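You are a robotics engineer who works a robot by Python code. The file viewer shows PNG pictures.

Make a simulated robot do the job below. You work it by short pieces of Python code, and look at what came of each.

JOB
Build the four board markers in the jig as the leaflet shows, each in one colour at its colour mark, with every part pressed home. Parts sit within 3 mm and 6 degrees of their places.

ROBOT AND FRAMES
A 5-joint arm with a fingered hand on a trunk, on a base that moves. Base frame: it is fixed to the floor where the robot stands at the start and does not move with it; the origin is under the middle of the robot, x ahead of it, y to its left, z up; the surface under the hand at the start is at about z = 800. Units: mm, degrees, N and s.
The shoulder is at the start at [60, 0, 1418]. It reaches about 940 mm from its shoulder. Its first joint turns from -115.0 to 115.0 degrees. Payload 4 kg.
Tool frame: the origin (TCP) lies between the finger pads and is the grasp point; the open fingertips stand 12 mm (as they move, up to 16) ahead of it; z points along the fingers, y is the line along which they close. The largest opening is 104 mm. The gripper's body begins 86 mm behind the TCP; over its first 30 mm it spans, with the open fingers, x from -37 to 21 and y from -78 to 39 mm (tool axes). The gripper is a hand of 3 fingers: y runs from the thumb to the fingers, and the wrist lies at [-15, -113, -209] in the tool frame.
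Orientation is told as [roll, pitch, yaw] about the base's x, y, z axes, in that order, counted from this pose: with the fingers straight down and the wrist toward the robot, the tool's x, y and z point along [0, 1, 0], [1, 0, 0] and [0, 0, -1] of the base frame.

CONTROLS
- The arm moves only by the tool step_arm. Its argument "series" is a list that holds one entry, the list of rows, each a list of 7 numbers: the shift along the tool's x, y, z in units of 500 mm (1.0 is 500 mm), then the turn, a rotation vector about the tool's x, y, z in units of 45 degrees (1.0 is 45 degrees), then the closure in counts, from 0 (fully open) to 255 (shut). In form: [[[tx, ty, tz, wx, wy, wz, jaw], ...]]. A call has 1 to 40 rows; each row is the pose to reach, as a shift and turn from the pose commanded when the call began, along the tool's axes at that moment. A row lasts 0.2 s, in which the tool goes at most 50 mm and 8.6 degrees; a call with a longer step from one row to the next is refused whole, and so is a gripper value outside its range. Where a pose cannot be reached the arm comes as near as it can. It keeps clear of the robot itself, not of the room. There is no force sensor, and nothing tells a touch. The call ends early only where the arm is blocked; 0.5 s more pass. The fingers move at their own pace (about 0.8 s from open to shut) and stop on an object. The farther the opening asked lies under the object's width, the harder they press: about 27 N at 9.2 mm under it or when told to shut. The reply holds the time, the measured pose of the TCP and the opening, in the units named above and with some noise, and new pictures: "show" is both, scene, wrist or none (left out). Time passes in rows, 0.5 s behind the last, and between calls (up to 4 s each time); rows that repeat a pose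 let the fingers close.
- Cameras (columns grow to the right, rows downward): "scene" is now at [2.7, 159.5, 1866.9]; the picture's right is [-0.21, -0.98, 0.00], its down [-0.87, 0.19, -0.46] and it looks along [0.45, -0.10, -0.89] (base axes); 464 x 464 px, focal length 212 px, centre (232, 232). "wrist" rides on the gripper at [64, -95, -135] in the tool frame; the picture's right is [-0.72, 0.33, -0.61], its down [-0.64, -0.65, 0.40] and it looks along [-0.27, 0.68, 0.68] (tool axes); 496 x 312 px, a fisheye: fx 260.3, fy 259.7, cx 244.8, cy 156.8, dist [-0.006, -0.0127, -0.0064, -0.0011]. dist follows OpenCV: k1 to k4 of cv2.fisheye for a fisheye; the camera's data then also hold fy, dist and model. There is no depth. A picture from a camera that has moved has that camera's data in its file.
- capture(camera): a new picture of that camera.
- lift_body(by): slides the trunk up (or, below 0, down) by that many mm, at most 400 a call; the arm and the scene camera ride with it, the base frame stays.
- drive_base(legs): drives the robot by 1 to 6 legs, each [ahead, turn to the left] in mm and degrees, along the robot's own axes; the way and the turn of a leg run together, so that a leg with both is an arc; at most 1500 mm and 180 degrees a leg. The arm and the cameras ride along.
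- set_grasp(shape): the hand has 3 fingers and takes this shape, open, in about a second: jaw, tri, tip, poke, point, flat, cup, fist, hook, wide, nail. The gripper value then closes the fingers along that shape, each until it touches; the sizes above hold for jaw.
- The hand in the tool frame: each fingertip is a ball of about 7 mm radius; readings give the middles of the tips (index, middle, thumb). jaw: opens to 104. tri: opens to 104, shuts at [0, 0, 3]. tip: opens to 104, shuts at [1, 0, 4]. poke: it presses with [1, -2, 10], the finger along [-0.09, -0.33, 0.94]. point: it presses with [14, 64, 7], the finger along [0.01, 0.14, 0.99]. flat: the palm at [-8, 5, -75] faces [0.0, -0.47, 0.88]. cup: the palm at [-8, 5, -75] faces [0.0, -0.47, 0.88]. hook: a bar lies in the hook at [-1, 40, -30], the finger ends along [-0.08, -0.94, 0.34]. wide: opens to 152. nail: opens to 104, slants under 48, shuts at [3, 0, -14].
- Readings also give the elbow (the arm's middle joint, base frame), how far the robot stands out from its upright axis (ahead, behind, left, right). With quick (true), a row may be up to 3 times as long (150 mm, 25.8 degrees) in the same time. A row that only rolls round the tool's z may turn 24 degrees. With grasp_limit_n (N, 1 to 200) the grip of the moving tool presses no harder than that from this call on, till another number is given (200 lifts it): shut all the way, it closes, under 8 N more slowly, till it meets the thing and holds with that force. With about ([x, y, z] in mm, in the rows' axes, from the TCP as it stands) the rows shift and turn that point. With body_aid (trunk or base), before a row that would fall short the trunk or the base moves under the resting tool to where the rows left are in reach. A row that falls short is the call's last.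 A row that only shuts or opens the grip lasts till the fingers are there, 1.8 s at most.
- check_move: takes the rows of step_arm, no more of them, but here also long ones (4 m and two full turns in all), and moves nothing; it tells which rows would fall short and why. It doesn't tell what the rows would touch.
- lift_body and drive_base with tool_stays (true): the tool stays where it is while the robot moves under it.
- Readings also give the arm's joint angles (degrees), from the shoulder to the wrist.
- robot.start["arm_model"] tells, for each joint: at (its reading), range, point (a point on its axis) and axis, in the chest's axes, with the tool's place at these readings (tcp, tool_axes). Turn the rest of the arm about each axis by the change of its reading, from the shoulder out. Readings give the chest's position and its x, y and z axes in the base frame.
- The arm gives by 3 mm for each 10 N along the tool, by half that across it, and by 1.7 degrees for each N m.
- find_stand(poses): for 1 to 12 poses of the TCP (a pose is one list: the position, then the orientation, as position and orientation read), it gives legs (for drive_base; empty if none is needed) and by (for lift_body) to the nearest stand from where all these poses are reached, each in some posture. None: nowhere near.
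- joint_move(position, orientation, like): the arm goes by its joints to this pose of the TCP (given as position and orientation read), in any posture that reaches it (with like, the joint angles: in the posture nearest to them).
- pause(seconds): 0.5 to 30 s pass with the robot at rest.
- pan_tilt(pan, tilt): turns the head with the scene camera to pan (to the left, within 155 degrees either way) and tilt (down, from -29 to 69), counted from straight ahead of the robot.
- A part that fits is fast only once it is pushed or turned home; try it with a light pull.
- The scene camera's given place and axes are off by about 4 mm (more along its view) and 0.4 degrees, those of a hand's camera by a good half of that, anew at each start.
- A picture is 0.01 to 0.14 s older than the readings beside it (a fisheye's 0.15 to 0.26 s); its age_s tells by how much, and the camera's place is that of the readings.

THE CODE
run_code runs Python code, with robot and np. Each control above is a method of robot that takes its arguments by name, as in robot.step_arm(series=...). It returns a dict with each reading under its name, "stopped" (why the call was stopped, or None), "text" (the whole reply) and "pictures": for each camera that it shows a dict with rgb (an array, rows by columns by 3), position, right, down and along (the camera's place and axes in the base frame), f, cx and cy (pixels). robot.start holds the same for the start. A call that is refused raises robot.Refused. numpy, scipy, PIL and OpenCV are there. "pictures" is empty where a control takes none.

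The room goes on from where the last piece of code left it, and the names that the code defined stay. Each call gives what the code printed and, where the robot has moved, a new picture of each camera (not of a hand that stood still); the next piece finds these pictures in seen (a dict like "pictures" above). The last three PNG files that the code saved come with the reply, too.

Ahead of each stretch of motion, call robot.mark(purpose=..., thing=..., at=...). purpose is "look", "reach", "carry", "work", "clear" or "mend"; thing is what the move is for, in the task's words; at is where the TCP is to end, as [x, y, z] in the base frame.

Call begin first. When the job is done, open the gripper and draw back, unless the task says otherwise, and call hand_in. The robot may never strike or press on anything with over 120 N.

Request:
begin()

```text
The code runs in /workdir/runs/start0.
time_s: 0.0
position: [280.9, 179.9, 955.3]
orientation: [2.6, -28.2, 33.8]
width: 103.5
shape: jaw
fingertips: [[5.4, 57.7, 3.4], [-10.1, 58.7, 3.7], [-0.2, -59.1, 2.2]]
joint angles: [-35.9, 96.5, 0.0, 133.4, 0.0, -115.2, 2.4]
elbow: [332.8, 194.7, 1342.5]
trunk travel left (down, up): [-931.0, 59.0]
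robot x, y, heading: [4.6, 2.5, -0.2]
stands out: [414.0, 286.0, 326.0, 326.0]
chest position: [0.5, 1.2, 1417.4]
chest axes: [[1.0, 0.0, 0.0], [0.0, 1.0, -0.0002], [0.0, 0.0002, 1.0]]
head pan, tilt: [-12.2, 62.6]
at 0 s; pictures: scene, wrist
```

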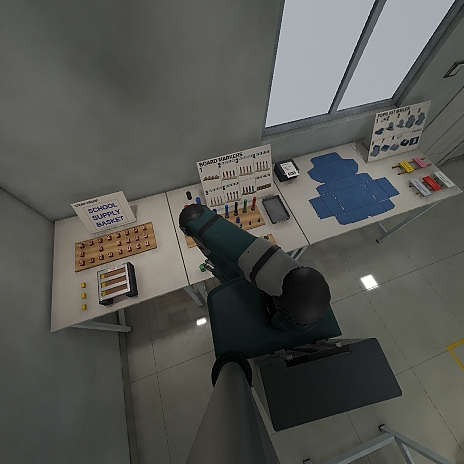

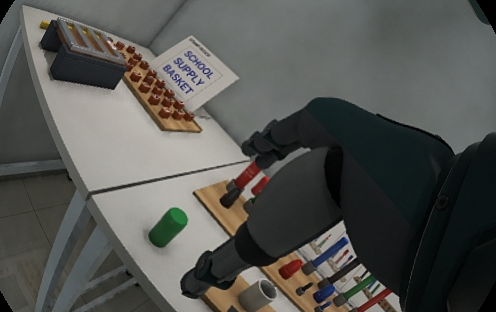

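```python
import numpy as np, cv2, json
from PIL import Image
s=robot.start
for k,v in s.items():
    if k!='pictures': print(k,':',v)
for c,p in s['pictures'].items():
    print(c,{k:v for k,v in p.items() if k!='rgb'})
im=s['pictures']['scene']['rgb']
Image.fromarray(im[130:300,150:320]).resize((1190,1190),Image.BICUBIC).save('a.png')
Image.fromarray(s['pictures']['wrist']['rgb']).resize((1488,936),Image.BICUBIC).save('b.png')
print([m for m in dir(robot) if not m.startswith('_')])
```

```text
stopped : None
text : time_s: 0.0
position: [280.9, 179.9, 955.3]
orientation: [2.6, -28.2, 33.8]
width: 103.5
shape: jaw
fingertips: [[5.4, 57.7, 3.4], [-10.1, 58.7, 3.7], [-0.2, -59.1, 2.2]]
joint angles: [-35.9, 96.5, 0.0, 133.4, 0.0, -115.2, 2.4]
elbow: [332.8, 194.7, 1342.5]
trunk travel left (down, up): [-931.0, 59.0]
robot x, y, heading: [4.6, 2.5, -0.2]
stands out: [414.0, 286.0, 326.0, 326.0]
chest position: [0.5, 1.2, 1417.4]
chest axes: [[1.0, 0.0, 0.0], [0.0, 1.0, -0.0002], [0.0, 0.0002, 1.0]]
head pan, tilt: [-12.2, 62.6]
time_s : 0.0
position : [280.9, 179.9, 955.3]
orientation : [2.6, -28.2, 33.8]
width : 103.5
shape : jaw
fingertips : [[5.4, 57.7, 3.4], [-10.1, 58.7, 3.7], [-0.2, -59.1, 2.2]]
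joint angles : [-35.9, 96.5, 0.0, 133.4, 0.0, -115.2, 2.4]
elbow : [332.8, 194.7, 1342.5]
trunk travel left (down, up) : [-931.0, 59.0]
robot x, y, heading : [4.6, 2.5, -0.2]
stands out : [414.0, 286.0, 326.0, 326.0]
chest position : [0.5, 1.2, 1417.4]
chest axes : [[1.0, 0.0, 0.0], [0.0, 1.0, -0.0002], [0.0, 0.0002, 1.0]]
head pan, tilt : [-12.2, 62.6]
arm_model : {'at': [-35.87, 96.51, 0.0, 133.4, 0.0, -115.17, 2.43], 'range': [[-112.0, 112.0], [-18.0, 155.0], [0.0, 0.0], [2.0, 147.0], [0.0, 0.0], [-115.0, 115.0], [-172.0, 172.0]], 'point': [[60.0, -0.2, -99.9], [60.0, -0.2, 0.1], [141.9, 59.1, -11.5], [329.8, 194.9, -75.5], [279.0, 158.1, -177.2], [129.5, 50.1, -332.5], [181.0, 87.3, -361.8]], 'axis': [[0.0, 0.0002, -1.0], [-0.5859, 0.8104, 0.0001], [0.0, 0.0, 0.0], [-0.5859, 0.8104, 0.0001], [0.0, 0.0, 0.0], [-0.5859, 0.8104, 0.0001], [0.736, 0.5322, -0.4184]], 'slides': [False, False, False, False, False, False, False], 'tcp': [281.3, 180.3, -462.4], 'tool_axes': [[-0.571, 0.82, 0.0386], [0.7333, 0.4884, 0.4729], [0.369, 0.2984, -0.8802]]}
scene {'position': array([   2.7,  159.5, 1866.9]), 'right': array([-2.116e-01, -9.774e-01,  2.000e-04]), 'down': array([-0.8681,  0.1879, -0.4596]), 'along': array([ 0.4491, -0.0974, -0.8881]), 'f': 211.5, 'cx': 232.0, 'cy': 232.0, 'age_s': 0.024}
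wrist {'position': array([ 126.4,  146.2, 1032.5]), 'right': array([ 0.4222, -0.6126,  0.6682]), 'down': array([ 0.0357, -0.7252, -0.6875]), 'along': array([ 0.9058,  0.3142, -0.2843]), 'f': 260.3, 'cx': 244.8, 'cy': 156.8, 'fy': 259.7, 'dist': array([-0.006 , -0.0127, -0.0064, -0.0011]), 'model': 'fisheye', 'age_s': 0.245}
['Refused', 'start']
at 0 s; pictures: a.png, b.png
```

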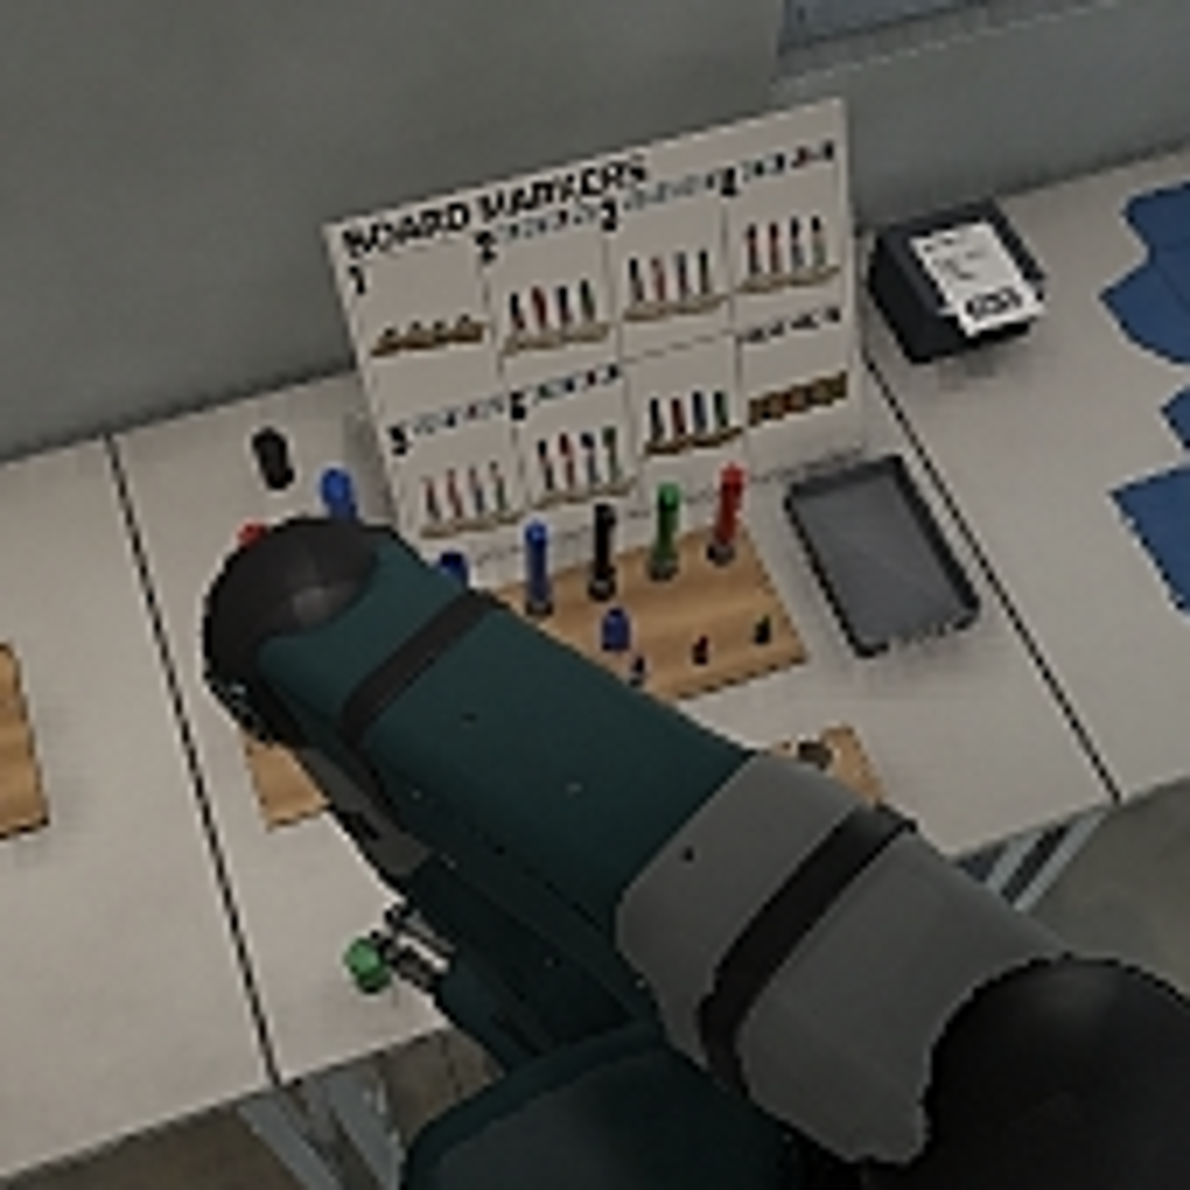

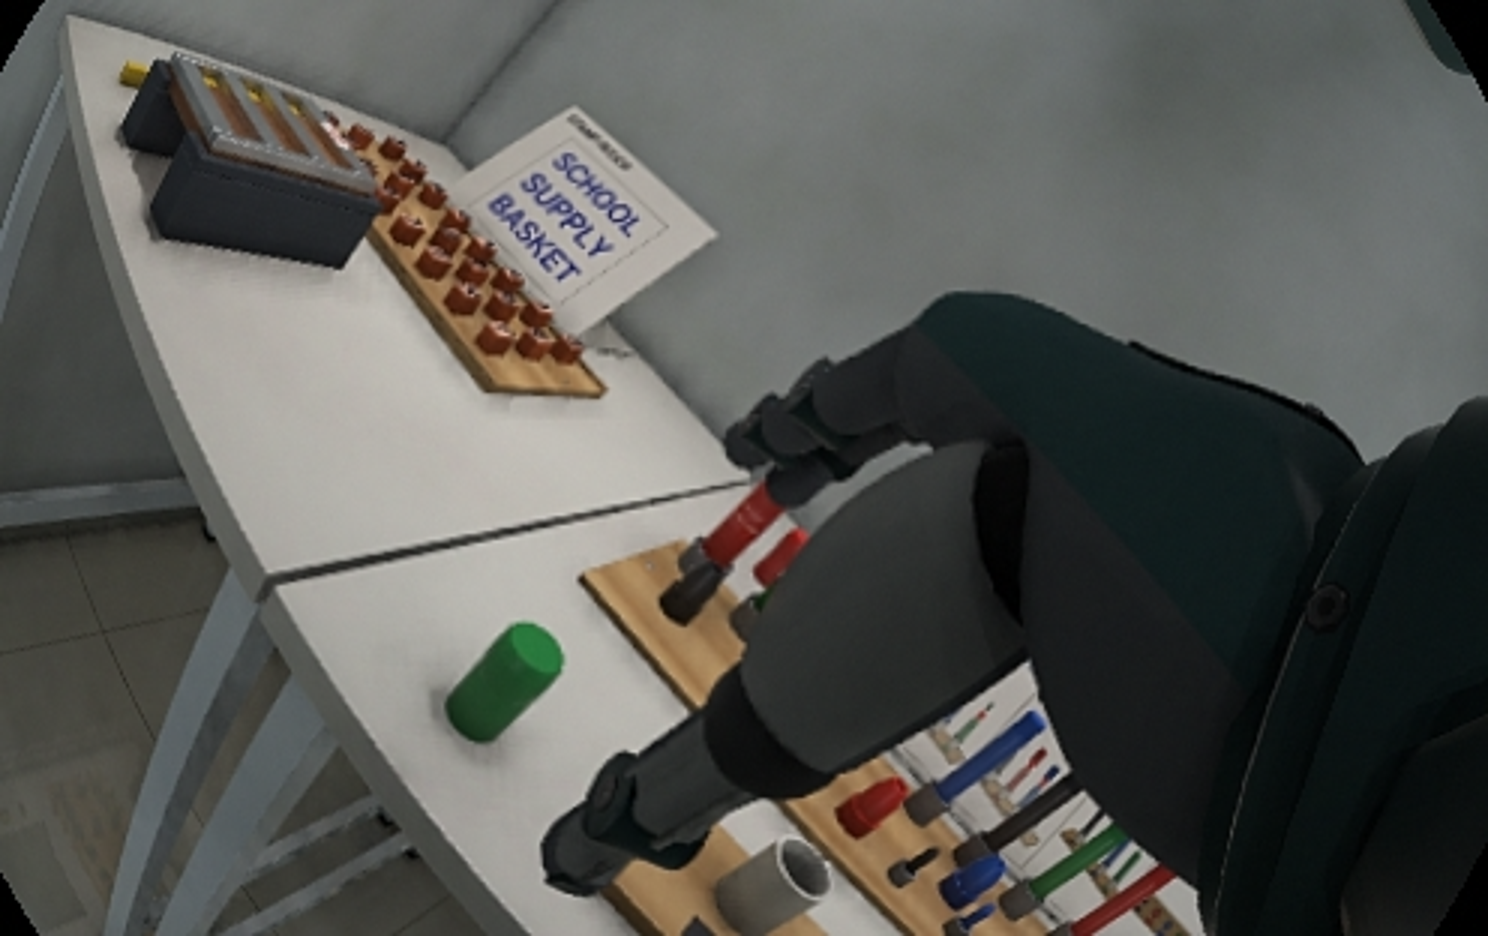

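```python
from scipy.spatial.transform import Rotation as Rot
from scipy.optimize import least_squares
R0=np.array([[0,1,0],[1,0,0],[0,0,-1.]]).T
def ori2R(o): return Rot.from_euler('xyz',o,degrees=True).as_matrix()@R0
def R2ori(R): return Rot.from_matrix(R@R0.T).as_euler('xyz',degrees=True)
print(ori2R(s['orientation']).T)
AM=s['arm_model']
def fk(q):
    p=np.array(AM['tcp'],float); R=np.array(AM['tool_axes'],float).T
    pts=[]
    for i in [6,5,3,1,0]:
        a=np.array(AM['axis'][i]);a=a/np.linalg.norm(a); o=np.array(AM['point'][i])
        Q=Rot.from_rotvec(a*np.radians(q[i]-AM['at'][i])).as_matrix()
        p=o+Q@(p-o); R=Q@R
        pts=[o+Q@(x-o) for x in pts]+[o]
    return p,R,pts
def ray(c,u,v):
    x=(u-c['cx'])/c['f']; y=(v-c['cy'])/c.get('fy',c['f'])
    if c.get('model')=='fisheye':
        td=np.hypot(x,y); th=td; k=c['dist']
        for _ in range(10): th=td/(1+k[0]*th**2+k[1]*th**4+k[2]*th**6+k[3]*th**8)
        d=np.array([x/td*np.sin(th),y/td*np.sin(th),np.cos(th)]) if td>1e-9 else np.array([0,0,1.])
    else: d=np.array([x,y,1.])
    w=d[0]*np.array(c['right'])+d[1]*np.array(c['down'])+d[2]*np.array(c['along'])
    return w/np.linalg.norm(w)
def onz(c,u,v,z):
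    d=ray(c,u,v); o=np.array(c['position']); return o+d*(z-o[2])/d[2]
def proj(c,P):
    P=np.atleast_2d(P)-np.array(c['position'])
    x=P@np.array(c['right']);y=P@np.array(c['down']);z=P@np.array(c['along'])
    if c.get('model')=='fisheye':
        r=np.hypot(x,y)+1e-12; th=np.arctan2(r,z);k=c['dist']
        td=th*(1+k[0]*th**2+k[1]*th**4+k[2]*th**6+k[3]*th**8)
        return np.stack([c['cx']+c['f']*td*x/r,c['cy']+c['fy']*td*y/r],-1)
    return np.stack([c['cx']+c['f']*x/z,c['cy']+c['f']*y/z],-1)
sc=s['pictures']['scene']
for n,(a,b) in dict(tabFL=(275,1085),tabFR=(1118,800),tabBL=(110,437),leafBL=(420,580),leafBR=(865,455),boardFL=(270,828),boardFR=(808,657),boardBR=(745,527),jigBR=(850,727),green=(372,975),black=(278,478),tray=(880,560)).items():
    print(n,onz(sc,150+a/7-.5,130+b/7-.5,800).round())
for q in ([0,0,0,0,0,0,0],[0,90,0,0,0,0,0],[0,90,0,90,0,0,0],AM['at']):
    p,R,pts=fk(q); print(q,p.round(),R.T.round(2).tolist(),np.round(pts).tolist())
```

```text
[[-0.57353619  0.8182041   0.03997856]
 [ 0.73234948  0.49026525  0.47255076]
 [ 0.36704288  0.30030324 -0.88039621]]
tabFL [297. 318. 800.]
tabFR [ 380. -359.  800.]
tabBL [909. 393. 800.]
leafBL [700. 146. 800.]
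leafBR [ 746. -264.  800.]
boardFL [498. 298. 800.]
boardFR [ 557. -156.  800.]
boardBR [ 694. -139.  800.]
jigBR [ 487. -171.  800.]
green [364. 238. 800.]
black [832. 251. 800.]
tray [ 636. -244.  800.]
[0, 0, 0, 0, 0, 0, 0] [ 95.  15. 929.] [[0.0, 1.0, 0.0], [-0.8, 0.0, 0.6], [0.6, -0.0, 0.8]] [[60.0, -0.0, 764.0], [60.0, -0.0, 694.0], [97.0, -0.0, 339.0], [60.0, -0.0, 0.0], [60.0, -0.0, -100.0]]
[0, 90, 0, 0, 0, 0, 0] [989.  15. -35.] [[0.0, 1.0, 0.0], [0.6, -0.0, 0.8], [0.8, 0.0, -0.6]] [[824.0, -0.0, 0.0], [754.0, -0.0, 0.0], [399.0, -0.0, -37.0], [60.0, -0.0, 0.0], [60.0, -0.0, -100.0]]
[0, 90, 0, 90, 0, 0, 0] [ 402.   15. -627.] [[0.0, 1.0, 0.0], [0.8, 0.0, -0.6], [-0.6, 0.0, -0.8]] [[437.0, -0.0, -462.0], [437.0, -0.0, -392.0], [399.0, -0.0, -37.0], [60.0, -0.0, 0.0], [60.0, -0.0, -100.0]]
[-35.87, 96.51, 0.0, 133.4, 0.0, -115.17, 2.43] [ 281.  180. -462.] [[-0.57, 0.82, 0.04], [0.73, 0.49, 0.47], [0.37, 0.3, -0.88]] [[181.0, 87.0, -362.0], [130.0, 50.0, -332.0], [330.0, 195.0, -76.0], [60.0, -0.0, 0.0], [60.0, -0.0, -100.0]]
at 0 s; pictures: none, as the robot has not moved
```

```python
for z in (1000,1040,1080):
    print(z,onz(sc,150+325/7-.5,130+222/7-.5,z).round(),onz(sc,150+843/7-.5,130+98/7-.5,z).round())
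CAMP=np.array([64,-95,-135.]); 
Rs=ori2R(s['orientation']); w=s['pictures']['wrist']
CAMR=Rs.T@np.stack([w['right'],w['down'],w['along']],1); print(CAMR.T, Rs.T@(w['position']-np.array(s['position'])))
def wcam(p,R):
    M=R@CAMR
    return dict(position=p+R@CAMP,right=M[:,0],down=M[:,1],along=M[:,2],f=260.3,fy=259.7,cx=244.8,cy=156.8,dist=w['dist'],model='fisheye')
poly=np.array([(545,880),(545,835),(620,755),(700,715),(740,660),(770,560),(790,520),(725,450),(760,400),(820,360),(915,325),(950,290),(1020,295),(1140,345),(1310,405),(1365,460),(1488,395),(1488,936),(1200,936),(1190,885),(1070,775),(1030,660),(830,785),(760,800),(700,860),(590,895)])/3
free=np.ones((312,496),np.uint8); cv2.fillPoly(free,[poly.astype(np.int32)],0)
CH=np.array(s['chest position'])
def ik(p,pitch,roll,q0=None,chest=None):
    # pitch = q2+q4+q6 (143 = fingers straight down at roll 0)
    ch=CH if chest is None else chest
    def f(x):
        q=[x[0],x[1],0,x[2],0,pitch-x[1]-x[2],roll]
        return fk(q)[0]+ch-p
    r=least_squares(f,[0,90,90] if q0 is None else q0)
    x=r.x; return np.array([x[0],x[1],0,x[2],0,pitch-x[1]-x[2],roll]),np.abs(r.fun).max()
def okq(q): return all(AM['range'][i][0]+2<=q[i]<=AM['range'][i][1]-2 for i in (0,1,3,5,6))
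BL=np.array([700,146,800.]);BR=np.array([746,-264,800.]);up=np.array([70,8,250.])
LP=np.array([BL+(BR-BL)*a+up*b for a in np.linspace(0.03,.97,7) for b in np.linspace(0.1,.95,5)])
WP=np.array([[x,y,830] for x in (400,480,560,640) for y in np.linspace(-150,280,6)])
def vis(c,P):
    uv=proj(c,P); ok=(uv[:,0]>3)&(uv[:,0]<492)&(uv[:,1]>3)&(uv[:,1]<308)
    o=np.zeros(len(P),bool); o[ok]=free[uv[ok,1].astype(int),uv[ok,0].astype(int)]>0
    return o
rng=np.random.default_rng(0); res=[]
for i in range(60000):
    q=[rng.uniform(15,50),rng.uniform(60,125),0,rng.uniform(40,135),0,0,rng.uniform(-90,90)]
    q[5]=rng.uniform(100,160)-q[1]-q[3]
    if not okq(q): continue
    p,R,_=fk(q); p=p+CH
    if p[2]<960 or p[0]>640: continue
    c=wcam(p,R); v=vis(c,LP)
    if v.mean()<.9: continue
    d=np.linalg.norm(LP-c['position'],axis=1).mean()
    res.append((d,v.mean(),vis(c,WP).mean(),p.round(),np.round(q),q[1]+q[3]+q[5]))
res.sort(key=lambda r:r[0]-100*r[2]-300*r[1])
for r in res[:15]: print(r)
```

```text
1000 [ 918.  167. 1000.] [ 968. -278. 1000.]
1040 [ 876.  167. 1040.] [ 923. -258. 1040.]
1080 [ 834.  166. 1080.] [ 879. -238. 1080.]
[[-0.71666514  0.32461988 -0.61728101]
 [-0.64132211 -0.65427413  0.40059591]
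 [-0.27379526  0.68305732  0.67711936]] [  64.12420824  -93.18901463 -134.79493118]
(np.float64(394.93473582599853), np.float64(1.0), np.float64(0.2916666666666667), array([ 562., -112., 1030.]), array([ 16.,  60.,   0., 120.,   0., -51.,  22.]), 129.0282143859426)
(np.float64(380.71888275218197), np.float64(0.9142857142857143), np.float64(0.2916666666666667), array([561., -97., 993.]), array([ 15.,  69.,   0., 117.,   0., -60.,  44.]), 126.65499521434529)
(np.float64(356.0342892296797), np.float64(0.9142857142857143), np.float64(0.041666666666666664), array([ 635., -124., 1042.]), array([ 16.,  60.,   0., 107.,   0., -34.,  47.]), 133.53926427879702)
(np.float64(429.7056269698988), np.float64(1.0), np.float64(0.5), array([ 501.,  -99., 1006.]), array([ 16.,  64.,   0., 128.,   0., -62.,  23.]), 129.53354146629914)
(np.float64(387.52754879334935), np.float64(0.9142857142857143), np.float64(0.3333333333333333), array([ 542., -111., 1000.]), array([ 17.,  63.,   0., 119.,   0., -47.,  39.]), 135.38727463644426)
(np.float64(402.03973103776764), np.float64(0.9714285714285714), np.float64(0.25), array([ 534., -117., 1005.]), array([ 17.,  65.,   0., 122.,   0., -59.,  21.]), 127.57924492629614)
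(np.float64(398.4402629737746), np.float64(0.9428571428571428), np.float64(0.2916666666666667), array([ 542., -106.,  998.]), array([ 16.,  70.,   0., 120.,   0., -67.,  29.]), 122.61282574623543)
(np.float64(389.58266541195536), np.float64(0.9142857142857143), np.float64(0.20833333333333334), array([548., -91., 990.]), array([ 15.,  70.,   0., 119.,   0., -61.,  62.]), 128.67423710760272)
(np.float64(401.710602960978), np.float64(0.9428571428571428), np.float64(0.20833333333333334), array([ 547., -104., 1006.]), array([ 17.,  71.,   0., 120.,   0., -70.,  52.]), 121.68999169216339)
(np.float64(405.9726826627352), np.float64(0.9142857142857143), np.float64(0.3333333333333333), array([514., -90., 990.]), array([ 16.,  67.,   0., 124.,   0., -51.,  89.]), 139.60725048014217)
(np.float64(413.6351610251596), np.float64(0.9142857142857143), np.float64(0.375), array([ 511., -109.,  999.]), array([ 18.,  65.,   0., 125.,   0., -58.,  41.]), 132.29200852763506)
(np.float64(401.857332871637), np.float64(0.9428571428571428), np.float64(0.16666666666666666), array([529., -92., 988.]), array([ 16.,  71.,   0., 121.,   0., -60.,  79.]), 132.15201750468333)
(np.float64(396.36767078765695), np.float64(0.9428571428571428), np.float64(0.08333333333333333), array([ 576., -112., 1040.]), array([ 16.,  64.,   0., 120.,   0., -62.,  43.]), 121.70755771339023)
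(np.float64(401.32230027101957), np.float64(0.9142857142857143), np.float64(0.20833333333333334), array([530., -92., 984.]), array([ 16.,  72.,   0., 120.,   0., -66.,  61.]), 127.30454774636151)
(np.float64(399.1082628102792), np.float64(0.9142857142857143), np.float64(0.16666666666666666), array([ 551., -114., 1011.]), array([ 17.,  69.,   0., 120.,   0., -65.,  54.]), 123.62620643437003)
at 0 s; pictures: none, as the robot has not moved
```

```python
import time
class S: pass
st=S(); st.p=np.array(s['position'],float); st.R=ori2R(s['orientation']); st.jaw=0; st.last=s
q_=s['joint angles']; st.pitch=q_[1]+q_[3]+q_[5]; st.roll=q_[6]; st.chest=CH.copy()
LOG=[]; PICS=[]
def Rfor(p,pitch,roll):
    q,e=ik(np.array(p,float),pitch,roll,chest=st.chest); return fk(q)[1],q,e
def mkrows(path):
    rows=[]
    for (p,pitch,roll,jaw) in path:
        R,q,e=Rfor(p,pitch,roll)
        if e>0.5 or not all(AM['range'][i][0]-.5<=q[i]<=AM['range'][i][1]+.5 for i in (0,1,3,5,6)): print('IK warn',np.round(p),q.round(),e)
        t=st.R.T@(np.array(p)-st.p)/500; wv=np.degrees(Rot.from_matrix(st.R.T@R).as_rotvec())/45
        rows.append([*map(float,t),*map(float,wv),int(round(jaw))])
    return rows,R
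def seg(a,b,vmax=40,wmax=6.5,n=None,ease=True):
    A=np.r_[a[0],a[1],a[2],a[3]];B=np.r_[b[0],b[1],b[2],b[3]]
    if n is None:
        az=lambda p:np.degrees(np.arctan2(p[1],p[0]-60))
        ang=np.sqrt((A[3]-B[3])**2+(abs(A[4]-B[4])+abs(az(A)-az(B)))**2)
        k=1.5 if ease else 1
        n=max(1,int(np.ceil(k*max(np.linalg.norm(A[:3]-B[:3])/vmax,ang/wmax))))
    out=[]
    for i in range(1,n+1):
        t=i/n; t=3*t*t-2*t**3 if ease else t
        X=A+(B-A)*t; out.append((X[:3],X[3],X[4],X[5]))
    return out
def cur(): return (st.p.copy(),st.pitch,st.roll,st.jaw)
def brief(r):
    print({k:r.get(k) for k in ('time_s','position','orientation','width','joint angles','chest position','stopped')})
def run(path,show=None,check=False,**kw):
    rows,R=mkrows(path)
    if check:
        r=robot.check_move(series=[rows]); print(r['text']); return r
    if show: kw['show']=show
    r=robot.step_arm(series=[rows],**kw)
    st.p=np.array(path[-1][0],float); st.R=R; st.pitch=path[-1][1]; st.roll=path[-1][2]; st.jaw=path[-1][3]; st.last=r
    LOG.append((cur(),r)); brief(r); print('  err',(np.array(r['position'])-st.p).round(1),np.degrees(Rot.from_matrix(ori2R(r['orientation'])@st.R.T).as_rotvec()).round(1))
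    return r
up=np.array([134,22,280.]); LP=np.array([BL+(BR-BL)*a+up*b for a in np.linspace(0.03,.97,7) for b in np.linspace(0.1,.95,5)])
for p,pi,ro in [((530,-170,1020),130,35),((540,-170,1020),125,40),((560,-180,1020),125,45),((560,-180,1020),128,55),((560,-180,1030),120,35)]:
    R,q,e=Rfor(p,pi,ro); c=wcam(np.array(p),R); print(p,q.round(),vis(c,LP).mean(),vis(c,WP).mean(),c['position'].round(),proj(c,LP[[0,4,30,34]]).round().tolist())
path=seg(cur(),(np.array([560,-180,1020.]),125,45,0))
print(len(path)); run(path,check=True);
```

```text
(530, -170, 1020) [ 24.  62.   0. 122.   0. -54.  35.] 0.7428571428571429 0.20833333333333334 [ 458.  -85. 1158.] [[-17.0, 226.0], [-50.0, 60.0], [181.0, 157.0], [167.0, 7.0]]
(540, -170, 1020) [ 23.  65.   0. 121.   0. -61.  40.] 0.7142857142857143 0.16666666666666666 [ 458.  -85. 1152.] [[-9.0, 260.0], [-57.0, 94.0], [184.0, 176.0], [154.0, 27.0]]
(560, -180, 1020) [ 24.  66.   0. 117.   0. -58.  45.] 0.6857142857142857 0.08333333333333333 [ 479.  -99. 1155.] [[-0.0, 291.0], [-67.0, 130.0], [185.0, 186.0], [139.0, 34.0]]
(560, -180, 1020) [ 24.  65.   0. 117.   0. -54.  55.] 0.6857142857142857 0.125 [ 486. -112. 1165.] [[26.0, 319.0], [-68.0, 183.0], [186.0, 179.0], [114.0, 37.0]]
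(560, -180, 1030) [ 23.  66.   0. 118.   0. -64.  35.] 0.7142857142857143 0.125 [ 467.  -86. 1148.] [[-21.0, 265.0], [-56.0, 87.0], [181.0, 203.0], [161.0, 48.0]]
24
IK warn [282. 178. 956.] [ -35.   97.    0.  134.    0. -116.    3.] 1.1368683772161603e-13
every row is in reach
fingertips at the last pose, as now bent (base frame): [[595.0, -226.0, 1029.0], [585.0, -235.0, 1018.0], [530.0, -130.0, 1012.0]]
at 0 s; pictures: scene, wrist
```

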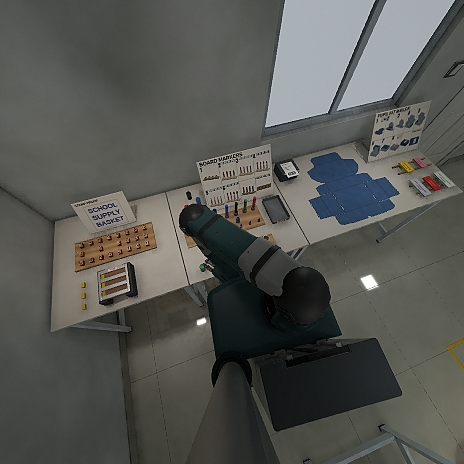

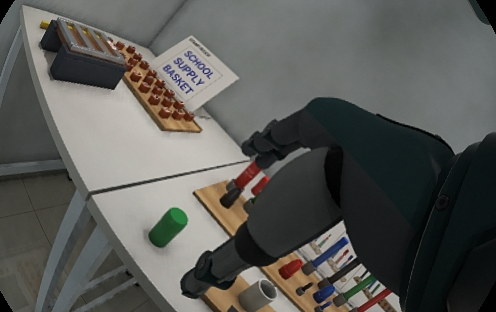

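```python
res=[]
for i in range(40000):
    q=[rng.uniform(14,30),rng.uniform(50,90),0,rng.uniform(100,140),0,0,rng.uniform(0,90)]
    q[5]=rng.uniform(110,150)-q[1]-q[3]
    if not okq(q): continue
    p,R,_=fk(q); p=p+CH
    if p[2]<985 or p[0]>640: continue
    c=wcam(p,R); v=vis(c,LP)
    if v.mean()<.97: continue
    d=np.linalg.norm(LP-c['position'],axis=1).mean()
    res.append((round(d),v.mean().round(2),vis(c,WP).mean().round(2),p.round(),np.round(q),round(q[1]+q[3]+q[5])))
res.sort(key=lambda r:r[0]-100*r[2]-300*r[1])
for r in res[:15]: print(*r)
```

```text
404 1.0 0.29 [ 610. -114. 1080.] [ 15.  50.   0. 111.   0. -20.  22.] 141
398 0.97 0.29 [ 596. -105. 1055.] [ 14.  54.   0. 113.   0. -28.  27.] 139
396 0.97 0.21 [ 605. -113. 1055.] [ 15.  56.   0. 114.   0. -37.  22.] 133
396 0.97 0.21 [ 610. -111. 1061.] [ 14.  55.   0. 114.   0. -37.  18.] 132
414 0.97 0.33 [ 591. -114. 1073.] [ 15.  51.   0. 116.   0. -31.  18.] 136
421 1.0 0.29 [ 560. -109. 1036.] [ 15.  60.   0. 122.   0. -55.  23.] 127
438 1.0 0.42 [ 531.  -92. 1032.] [ 15.  58.   0. 126.   0. -51.  37.] 133
430 1.0 0.29 [ 574. -111. 1076.] [ 15.  52.   0. 122.   0. -42.  27.] 132
423 1.0 0.21 [ 579. -104. 1065.] [ 15.  54.   0. 121.   0. -45.  29.] 130
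431 1.0 0.25 [ 565. -113. 1062.] [ 15.  56.   0. 124.   0. -55.  16.] 125
420 1.0 0.12 [ 562.  -95. 1009.] [ 14.  74.   0. 118.   0. -80.  33.] 112
442 1.0 0.33 [ 560. -100. 1074.] [ 15.  52.   0. 126.   0. -49.  27.] 129
439 1.0 0.29 [ 521. -105.  988.] [ 17.  74.   0. 122.   0. -77.  27.] 119
440 1.0 0.29 [ 548. -110. 1062.] [ 16.  53.   0. 125.   0. -46.  25.] 132
440 1.0 0.29 [ 529.  -92. 1026.] [ 15.  61.   0. 126.   0. -57.  34.] 130
at 0 s; pictures: none, as the robot has not moved
```

```python
def bez(pts,n=None,vmax=40,wmax=6.5):
    X=np.array([np.r_[a[0],a[1],a[2],a[3]] for a in pts],float)
    def ev(t):
        Y=X.copy()
        while len(Y)>1: Y=Y[:-1]*(1-t)+Y[1:]*t
        return Y[0]
    T=np.linspace(0,1,400); C=np.array([ev(t) for t in T]); D=np.diff(C,axis=0)
    az=np.degrees(np.arctan2(C[:,1],C[:,0]-60))
    ds=np.maximum(np.linalg.norm(D[:,:3],axis=1)/vmax,np.hypot(D[:,3],np.abs(D[:,4])+np.abs(np.diff(az)))/wmax)+1e-9
    Sx=np.r_[0,np.cumsum(ds)]; L=Sx[-1]
    if n is None: n=int(np.ceil(L+2.5))
    tt=np.linspace(0,1,n*20+1); a=min(.5,2.5/n); v=np.minimum(1,np.minimum(tt,1-tt)/a); ss=np.r_[0,np.cumsum((v[1:]+v[:-1])/2)]; ss=ss/ss[-1]*L
    out=[]
    for k in range(1,n+1):
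        Y=np.array([np.interp(ss[k*20],Sx,C[:,j]) for j in range(6)]); out.append((Y[:3],Y[3],Y[4],Y[5]))
    return out
tgt=np.array([560,-109,1036.])
path=bez([cur(),(np.array([350,170,1040.]),122,5,0),(tgt,127,23,0)])
print(len(path))
robot.mark(purpose='look',thing='leaflet and parts',at=tgt.tolist())
r=run(path)
def avg(cam,n=6):
    ps=[robot.capture(camera=cam) for _ in range(n)]
    cs=[p['pictures'][cam] for p in ps]
    c=dict(cs[-1]); c['rgb']=np.mean([x['rgb'] for x in cs],0)
    for k in ('position','right','down','along'): c[k]=np.mean([x[k] for x in cs],0)
    c['tcp']=np.mean([p['position'] for p in ps],0) if 'position' in ps[0] else None
    c['ori']=np.mean([p['orientation'] for p in ps],0) if 'orientation' in ps[0] else None
    c['cmd']=cur(); c['Rcmd']=st.R.copy()
    PICS.append(c); return c
def save(im,name,k=3,box=None,gain=1.0):
    im=np.asarray(im,float)
    if box: im=im[box[1]:box[3],box[0]:box[2]]
    im=cv2.resize(im.astype(np.float32),None,fx=k,fy=k,interpolation=cv2.INTER_CUBIC)
    Image.fromarray(np.clip(im*gain,0,255).astype(np.uint8)).save(name)
S1=avg('scene'); W1=avg('wrist')
save(S1['rgb'],'a.png',8,(160,135,310,295),1.3); save(W1['rgb'],'b.png',3,None,1.3)
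```

```text
15
{'time_s': 3.5, 'position': [556.8, -109.8, 1037.8], 'orientation': [18.8, -12.8, -34.4], 'width': 103.5, 'joint angles': [15.6, 59.7, 0.0, 122.4, 0.0, -55.0, 23.2], 'chest position': [0.6, 1.1, 1417.4], 'stopped': None}
  err [-3.2 -0.8  1.8] [ 0.2  0.1 -0.2]
at 4 s; pictures: scene, wrist, a.png, b.png
```

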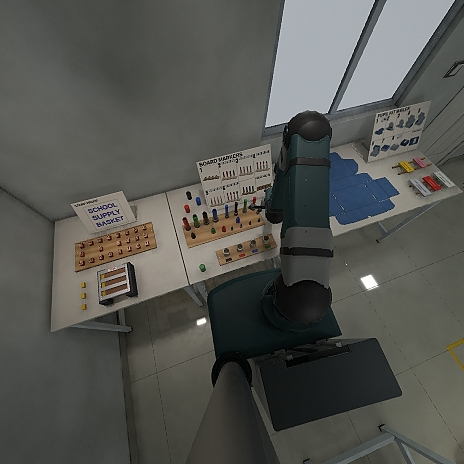

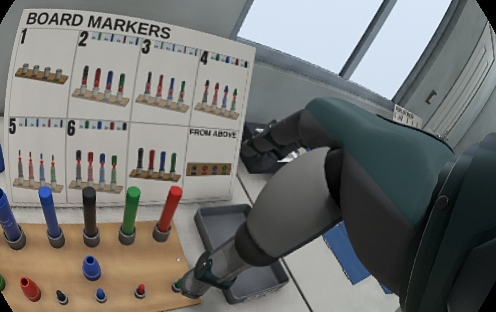

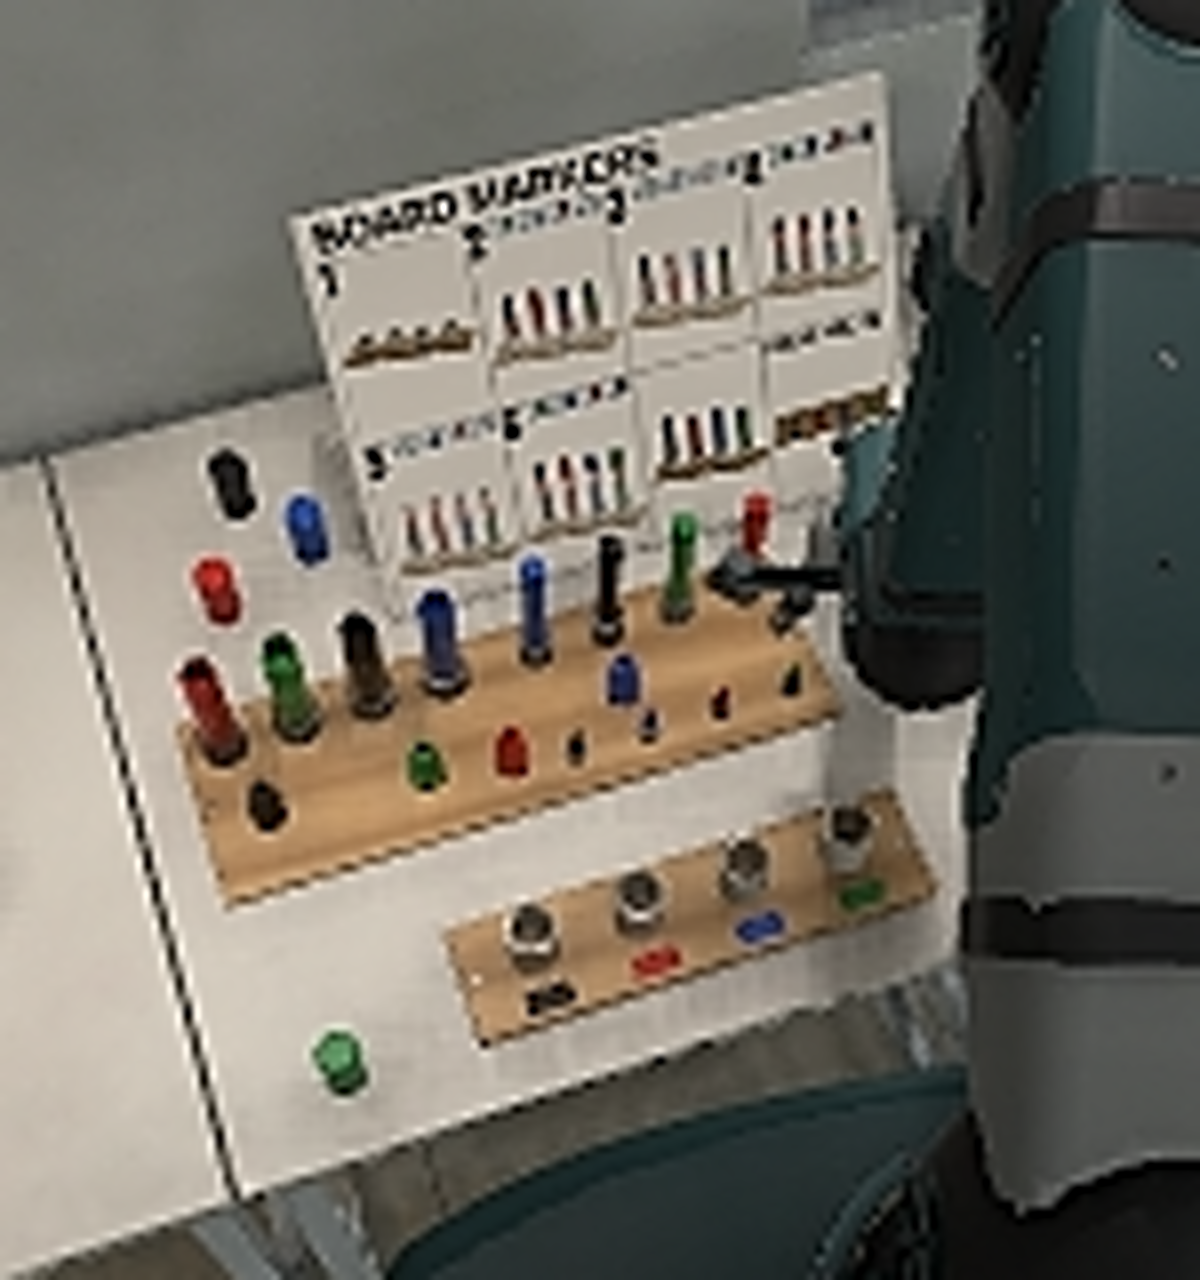

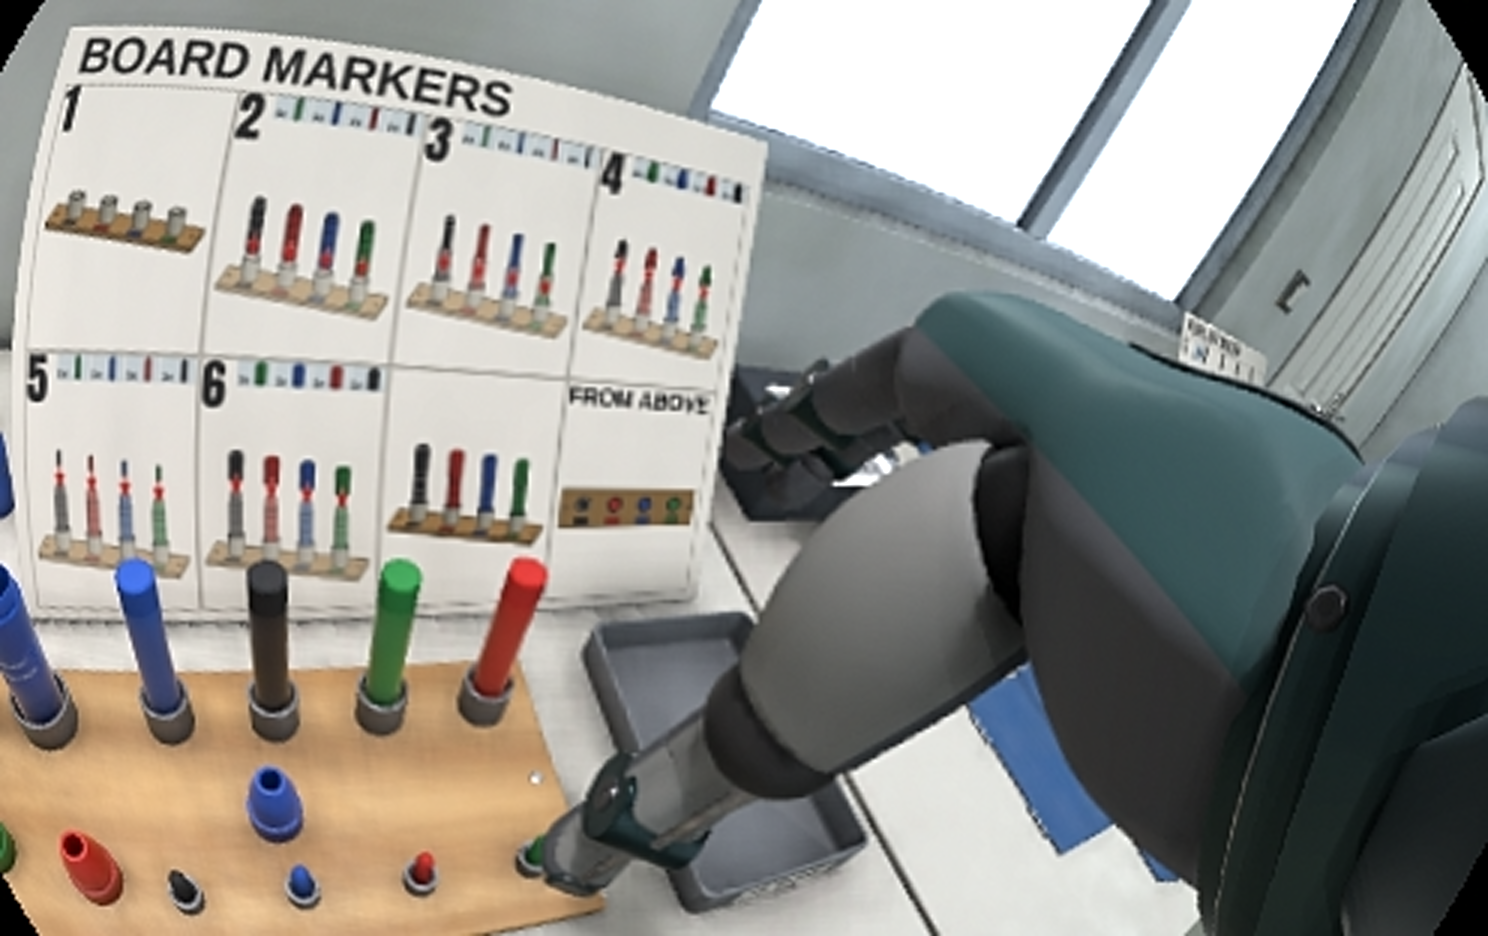

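```python
save(W1['rgb'],'a.png',7,(65,25,260,130),1.2); save(W1['rgb'],'b.png',7,(0,110,245,215),1.2); save(W1['rgb'],'c.png',7,(0,175,215,312),1.3)
print({k:v for k,v in W1.items() if k!='rgb'})
r=robot.capture(camera='wrist'); print(r['text'])
```

```text
{'position': array([ 463.9,  -24.6, 1162.5]), 'right': array([-0.2982, -0.8614,  0.4112]), 'down': array([-0.6861, -0.1061, -0.7198]), 'along': array([ 0.6636, -0.4968, -0.5593]), 'f': 260.3, 'cx': 244.8, 'cy': 156.8, 'fy': 259.7, 'dist': array([-0.006 , -0.0127, -0.0064, -0.0011]), 'model': 'fisheye', 'age_s': 0.221, 'tcp': None, 'ori': None, 'cmd': (array([ 560., -109., 1036.]), np.float64(127.0), np.float64(23.0), np.float64(0.0)), 'Rcmd': array([[ 0.47290087,  0.80585152,  0.3563032 ],
       [ 0.82392933, -0.54767388,  0.14519261],
       [ 0.3121477 ,  0.2248433 , -0.92299661]])}
taken
at 4 s; pictures: a.png, b.png, c.png
```

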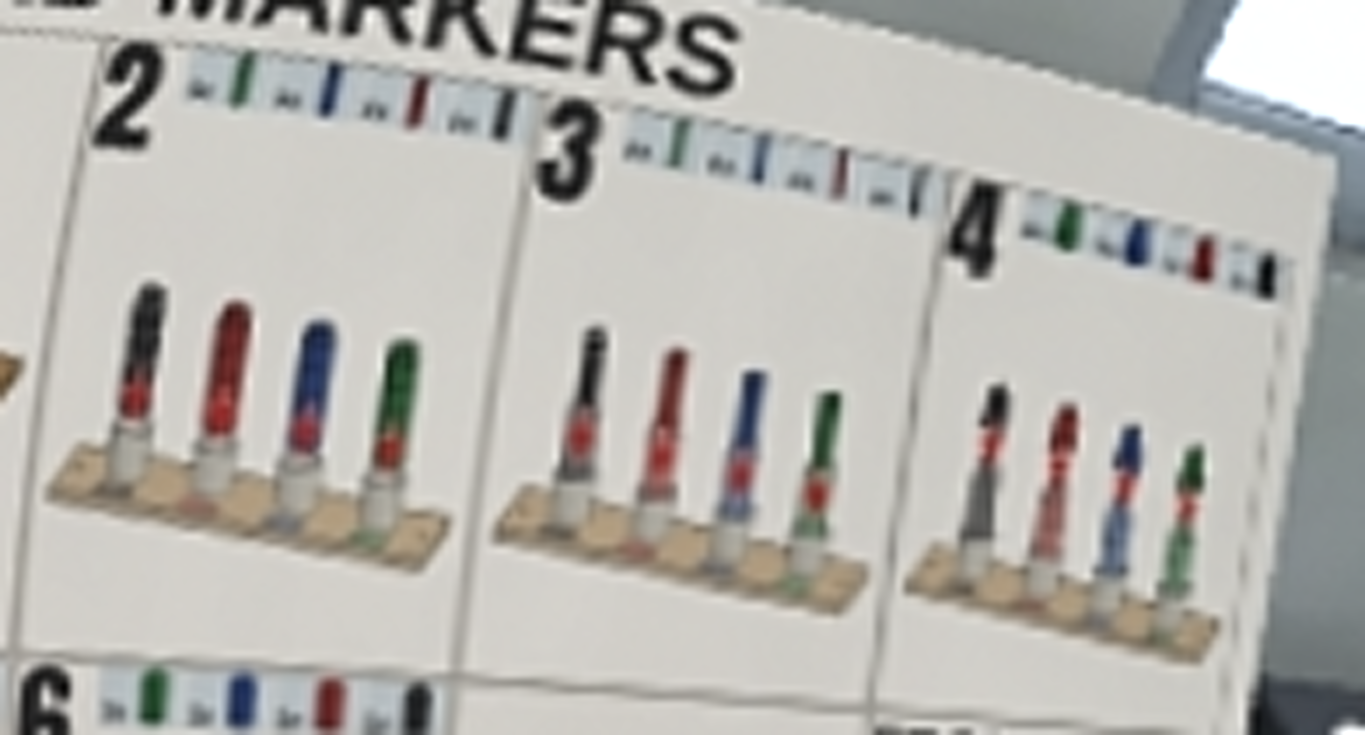

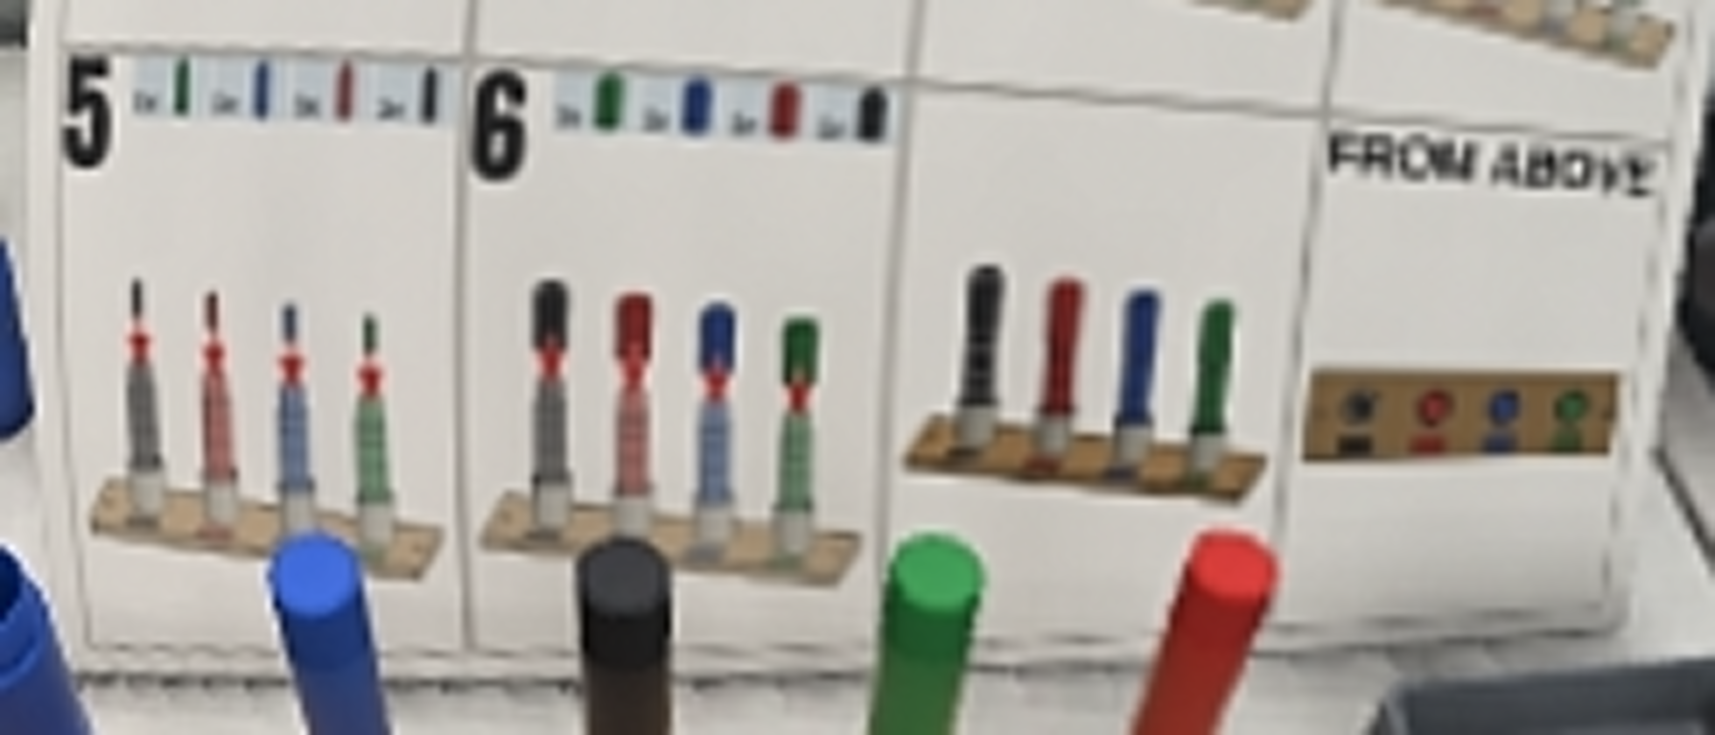

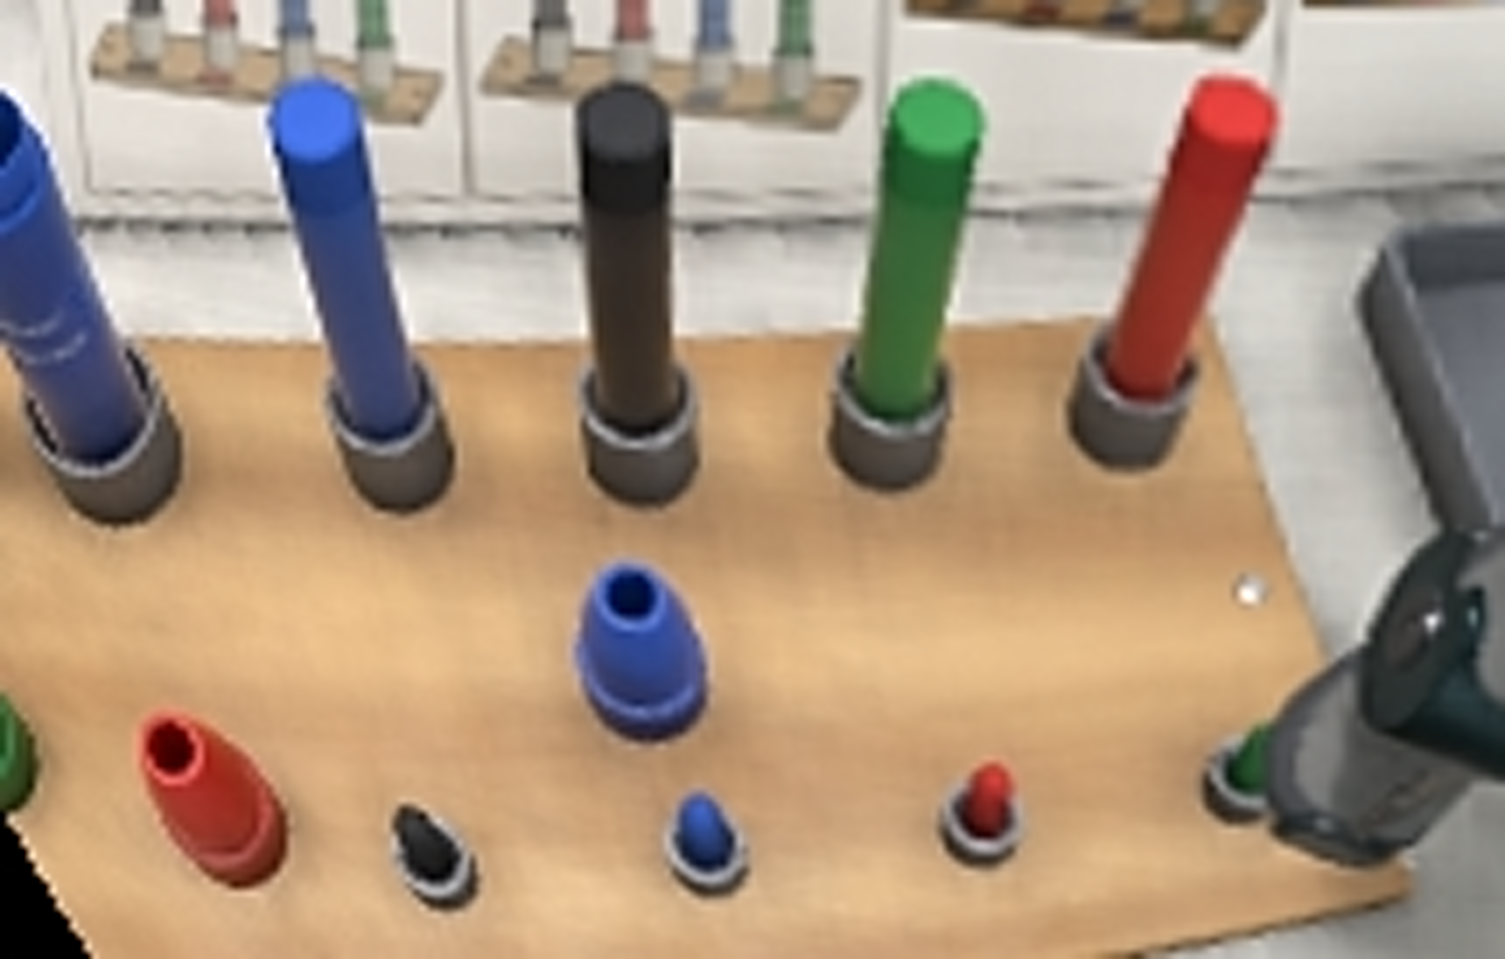

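```python
for i in range(5):
    r=robot.capture(camera='wrist'); c=r['pictures']['wrist']; print(c['position'],c['along'],c['right'],list(r.keys()))
print(seen['wrist']['position'],seen['wrist']['along'])
r=LOG[-1][1]; print(r['text'])
Rm=ori2R(r['orientation']); print(Rm.T@(c['position']-np.array(r['position'])))
p,R,_=fk(r['joint angles']); print(p+r['chest position'],R2ori(R))
```

```text
[ 463.9  -24.6 1162.5] [ 0.6636 -0.4968 -0.5593] [-0.2982 -0.8614  0.4112] ['stopped', 'text', 'taken', 'pictures']
[ 463.9  -24.6 1162.5] [ 0.6636 -0.4968 -0.5593] [-0.2982 -0.8614  0.4112] ['stopped', 'text', 'taken', 'pictures']
[ 463.9  -24.6 1162.5] [ 0.6636 -0.4968 -0.5593] [-0.2982 -0.8614  0.4112] ['stopped', 'text', 'taken', 'pictures']
[ 463.9  -24.6 1162.5] [ 0.6636 -0.4968 -0.5593] [-0.2982 -0.8614  0.4112] ['stopped', 'text', 'taken', 'pictures']
[ 463.9  -24.6 1162.5] [ 0.6636 -0.4968 -0.5593] [-0.2982 -0.8614  0.4112] ['stopped', 'text', 'taken', 'pictures']
[ 463.9  -24.6 1162.5] [ 0.6636 -0.4968 -0.5593]
time_s: 3.5
position: [556.8, -109.8, 1037.8]
orientation: [18.8, -12.8, -34.4]
width: 103.5
shape: jaw
fingertips: [[5.4, 57.7, 3.4], [-10.1, 58.7, 3.7], [-0.2, -59.1, 2.2]]
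joint angles: [15.6, 59.7, 0.0, 122.4, 0.0, -55.0, 23.2]
elbow: [359.0, -83.4, 1556.8]
joints allow a turn about the tool's z of: [0.0, 0.0]
trunk travel left (down, up): [-931.0, 59.0]
robot x, y, heading: [4.6, 2.5, -0.2]
stands out: [620.0, 286.0, 326.0, 326.0]
chest position: [0.6, 1.1, 1417.4]
chest axes: [[1.0, 0.0, -0.0001], [0.0, 1.0, -0.0001], [0.0001, 0.0001, 1.0]]
head pan, tilt: [-12.2, 62.6]
[  64.96126914  -94.06006687 -135.54437403]
[ 557.37603404 -108.97819375 1037.58924439] [ 18.80723978 -12.85021105 -34.42957209]
at 4 s; pictures: none, as the robot has not moved
```

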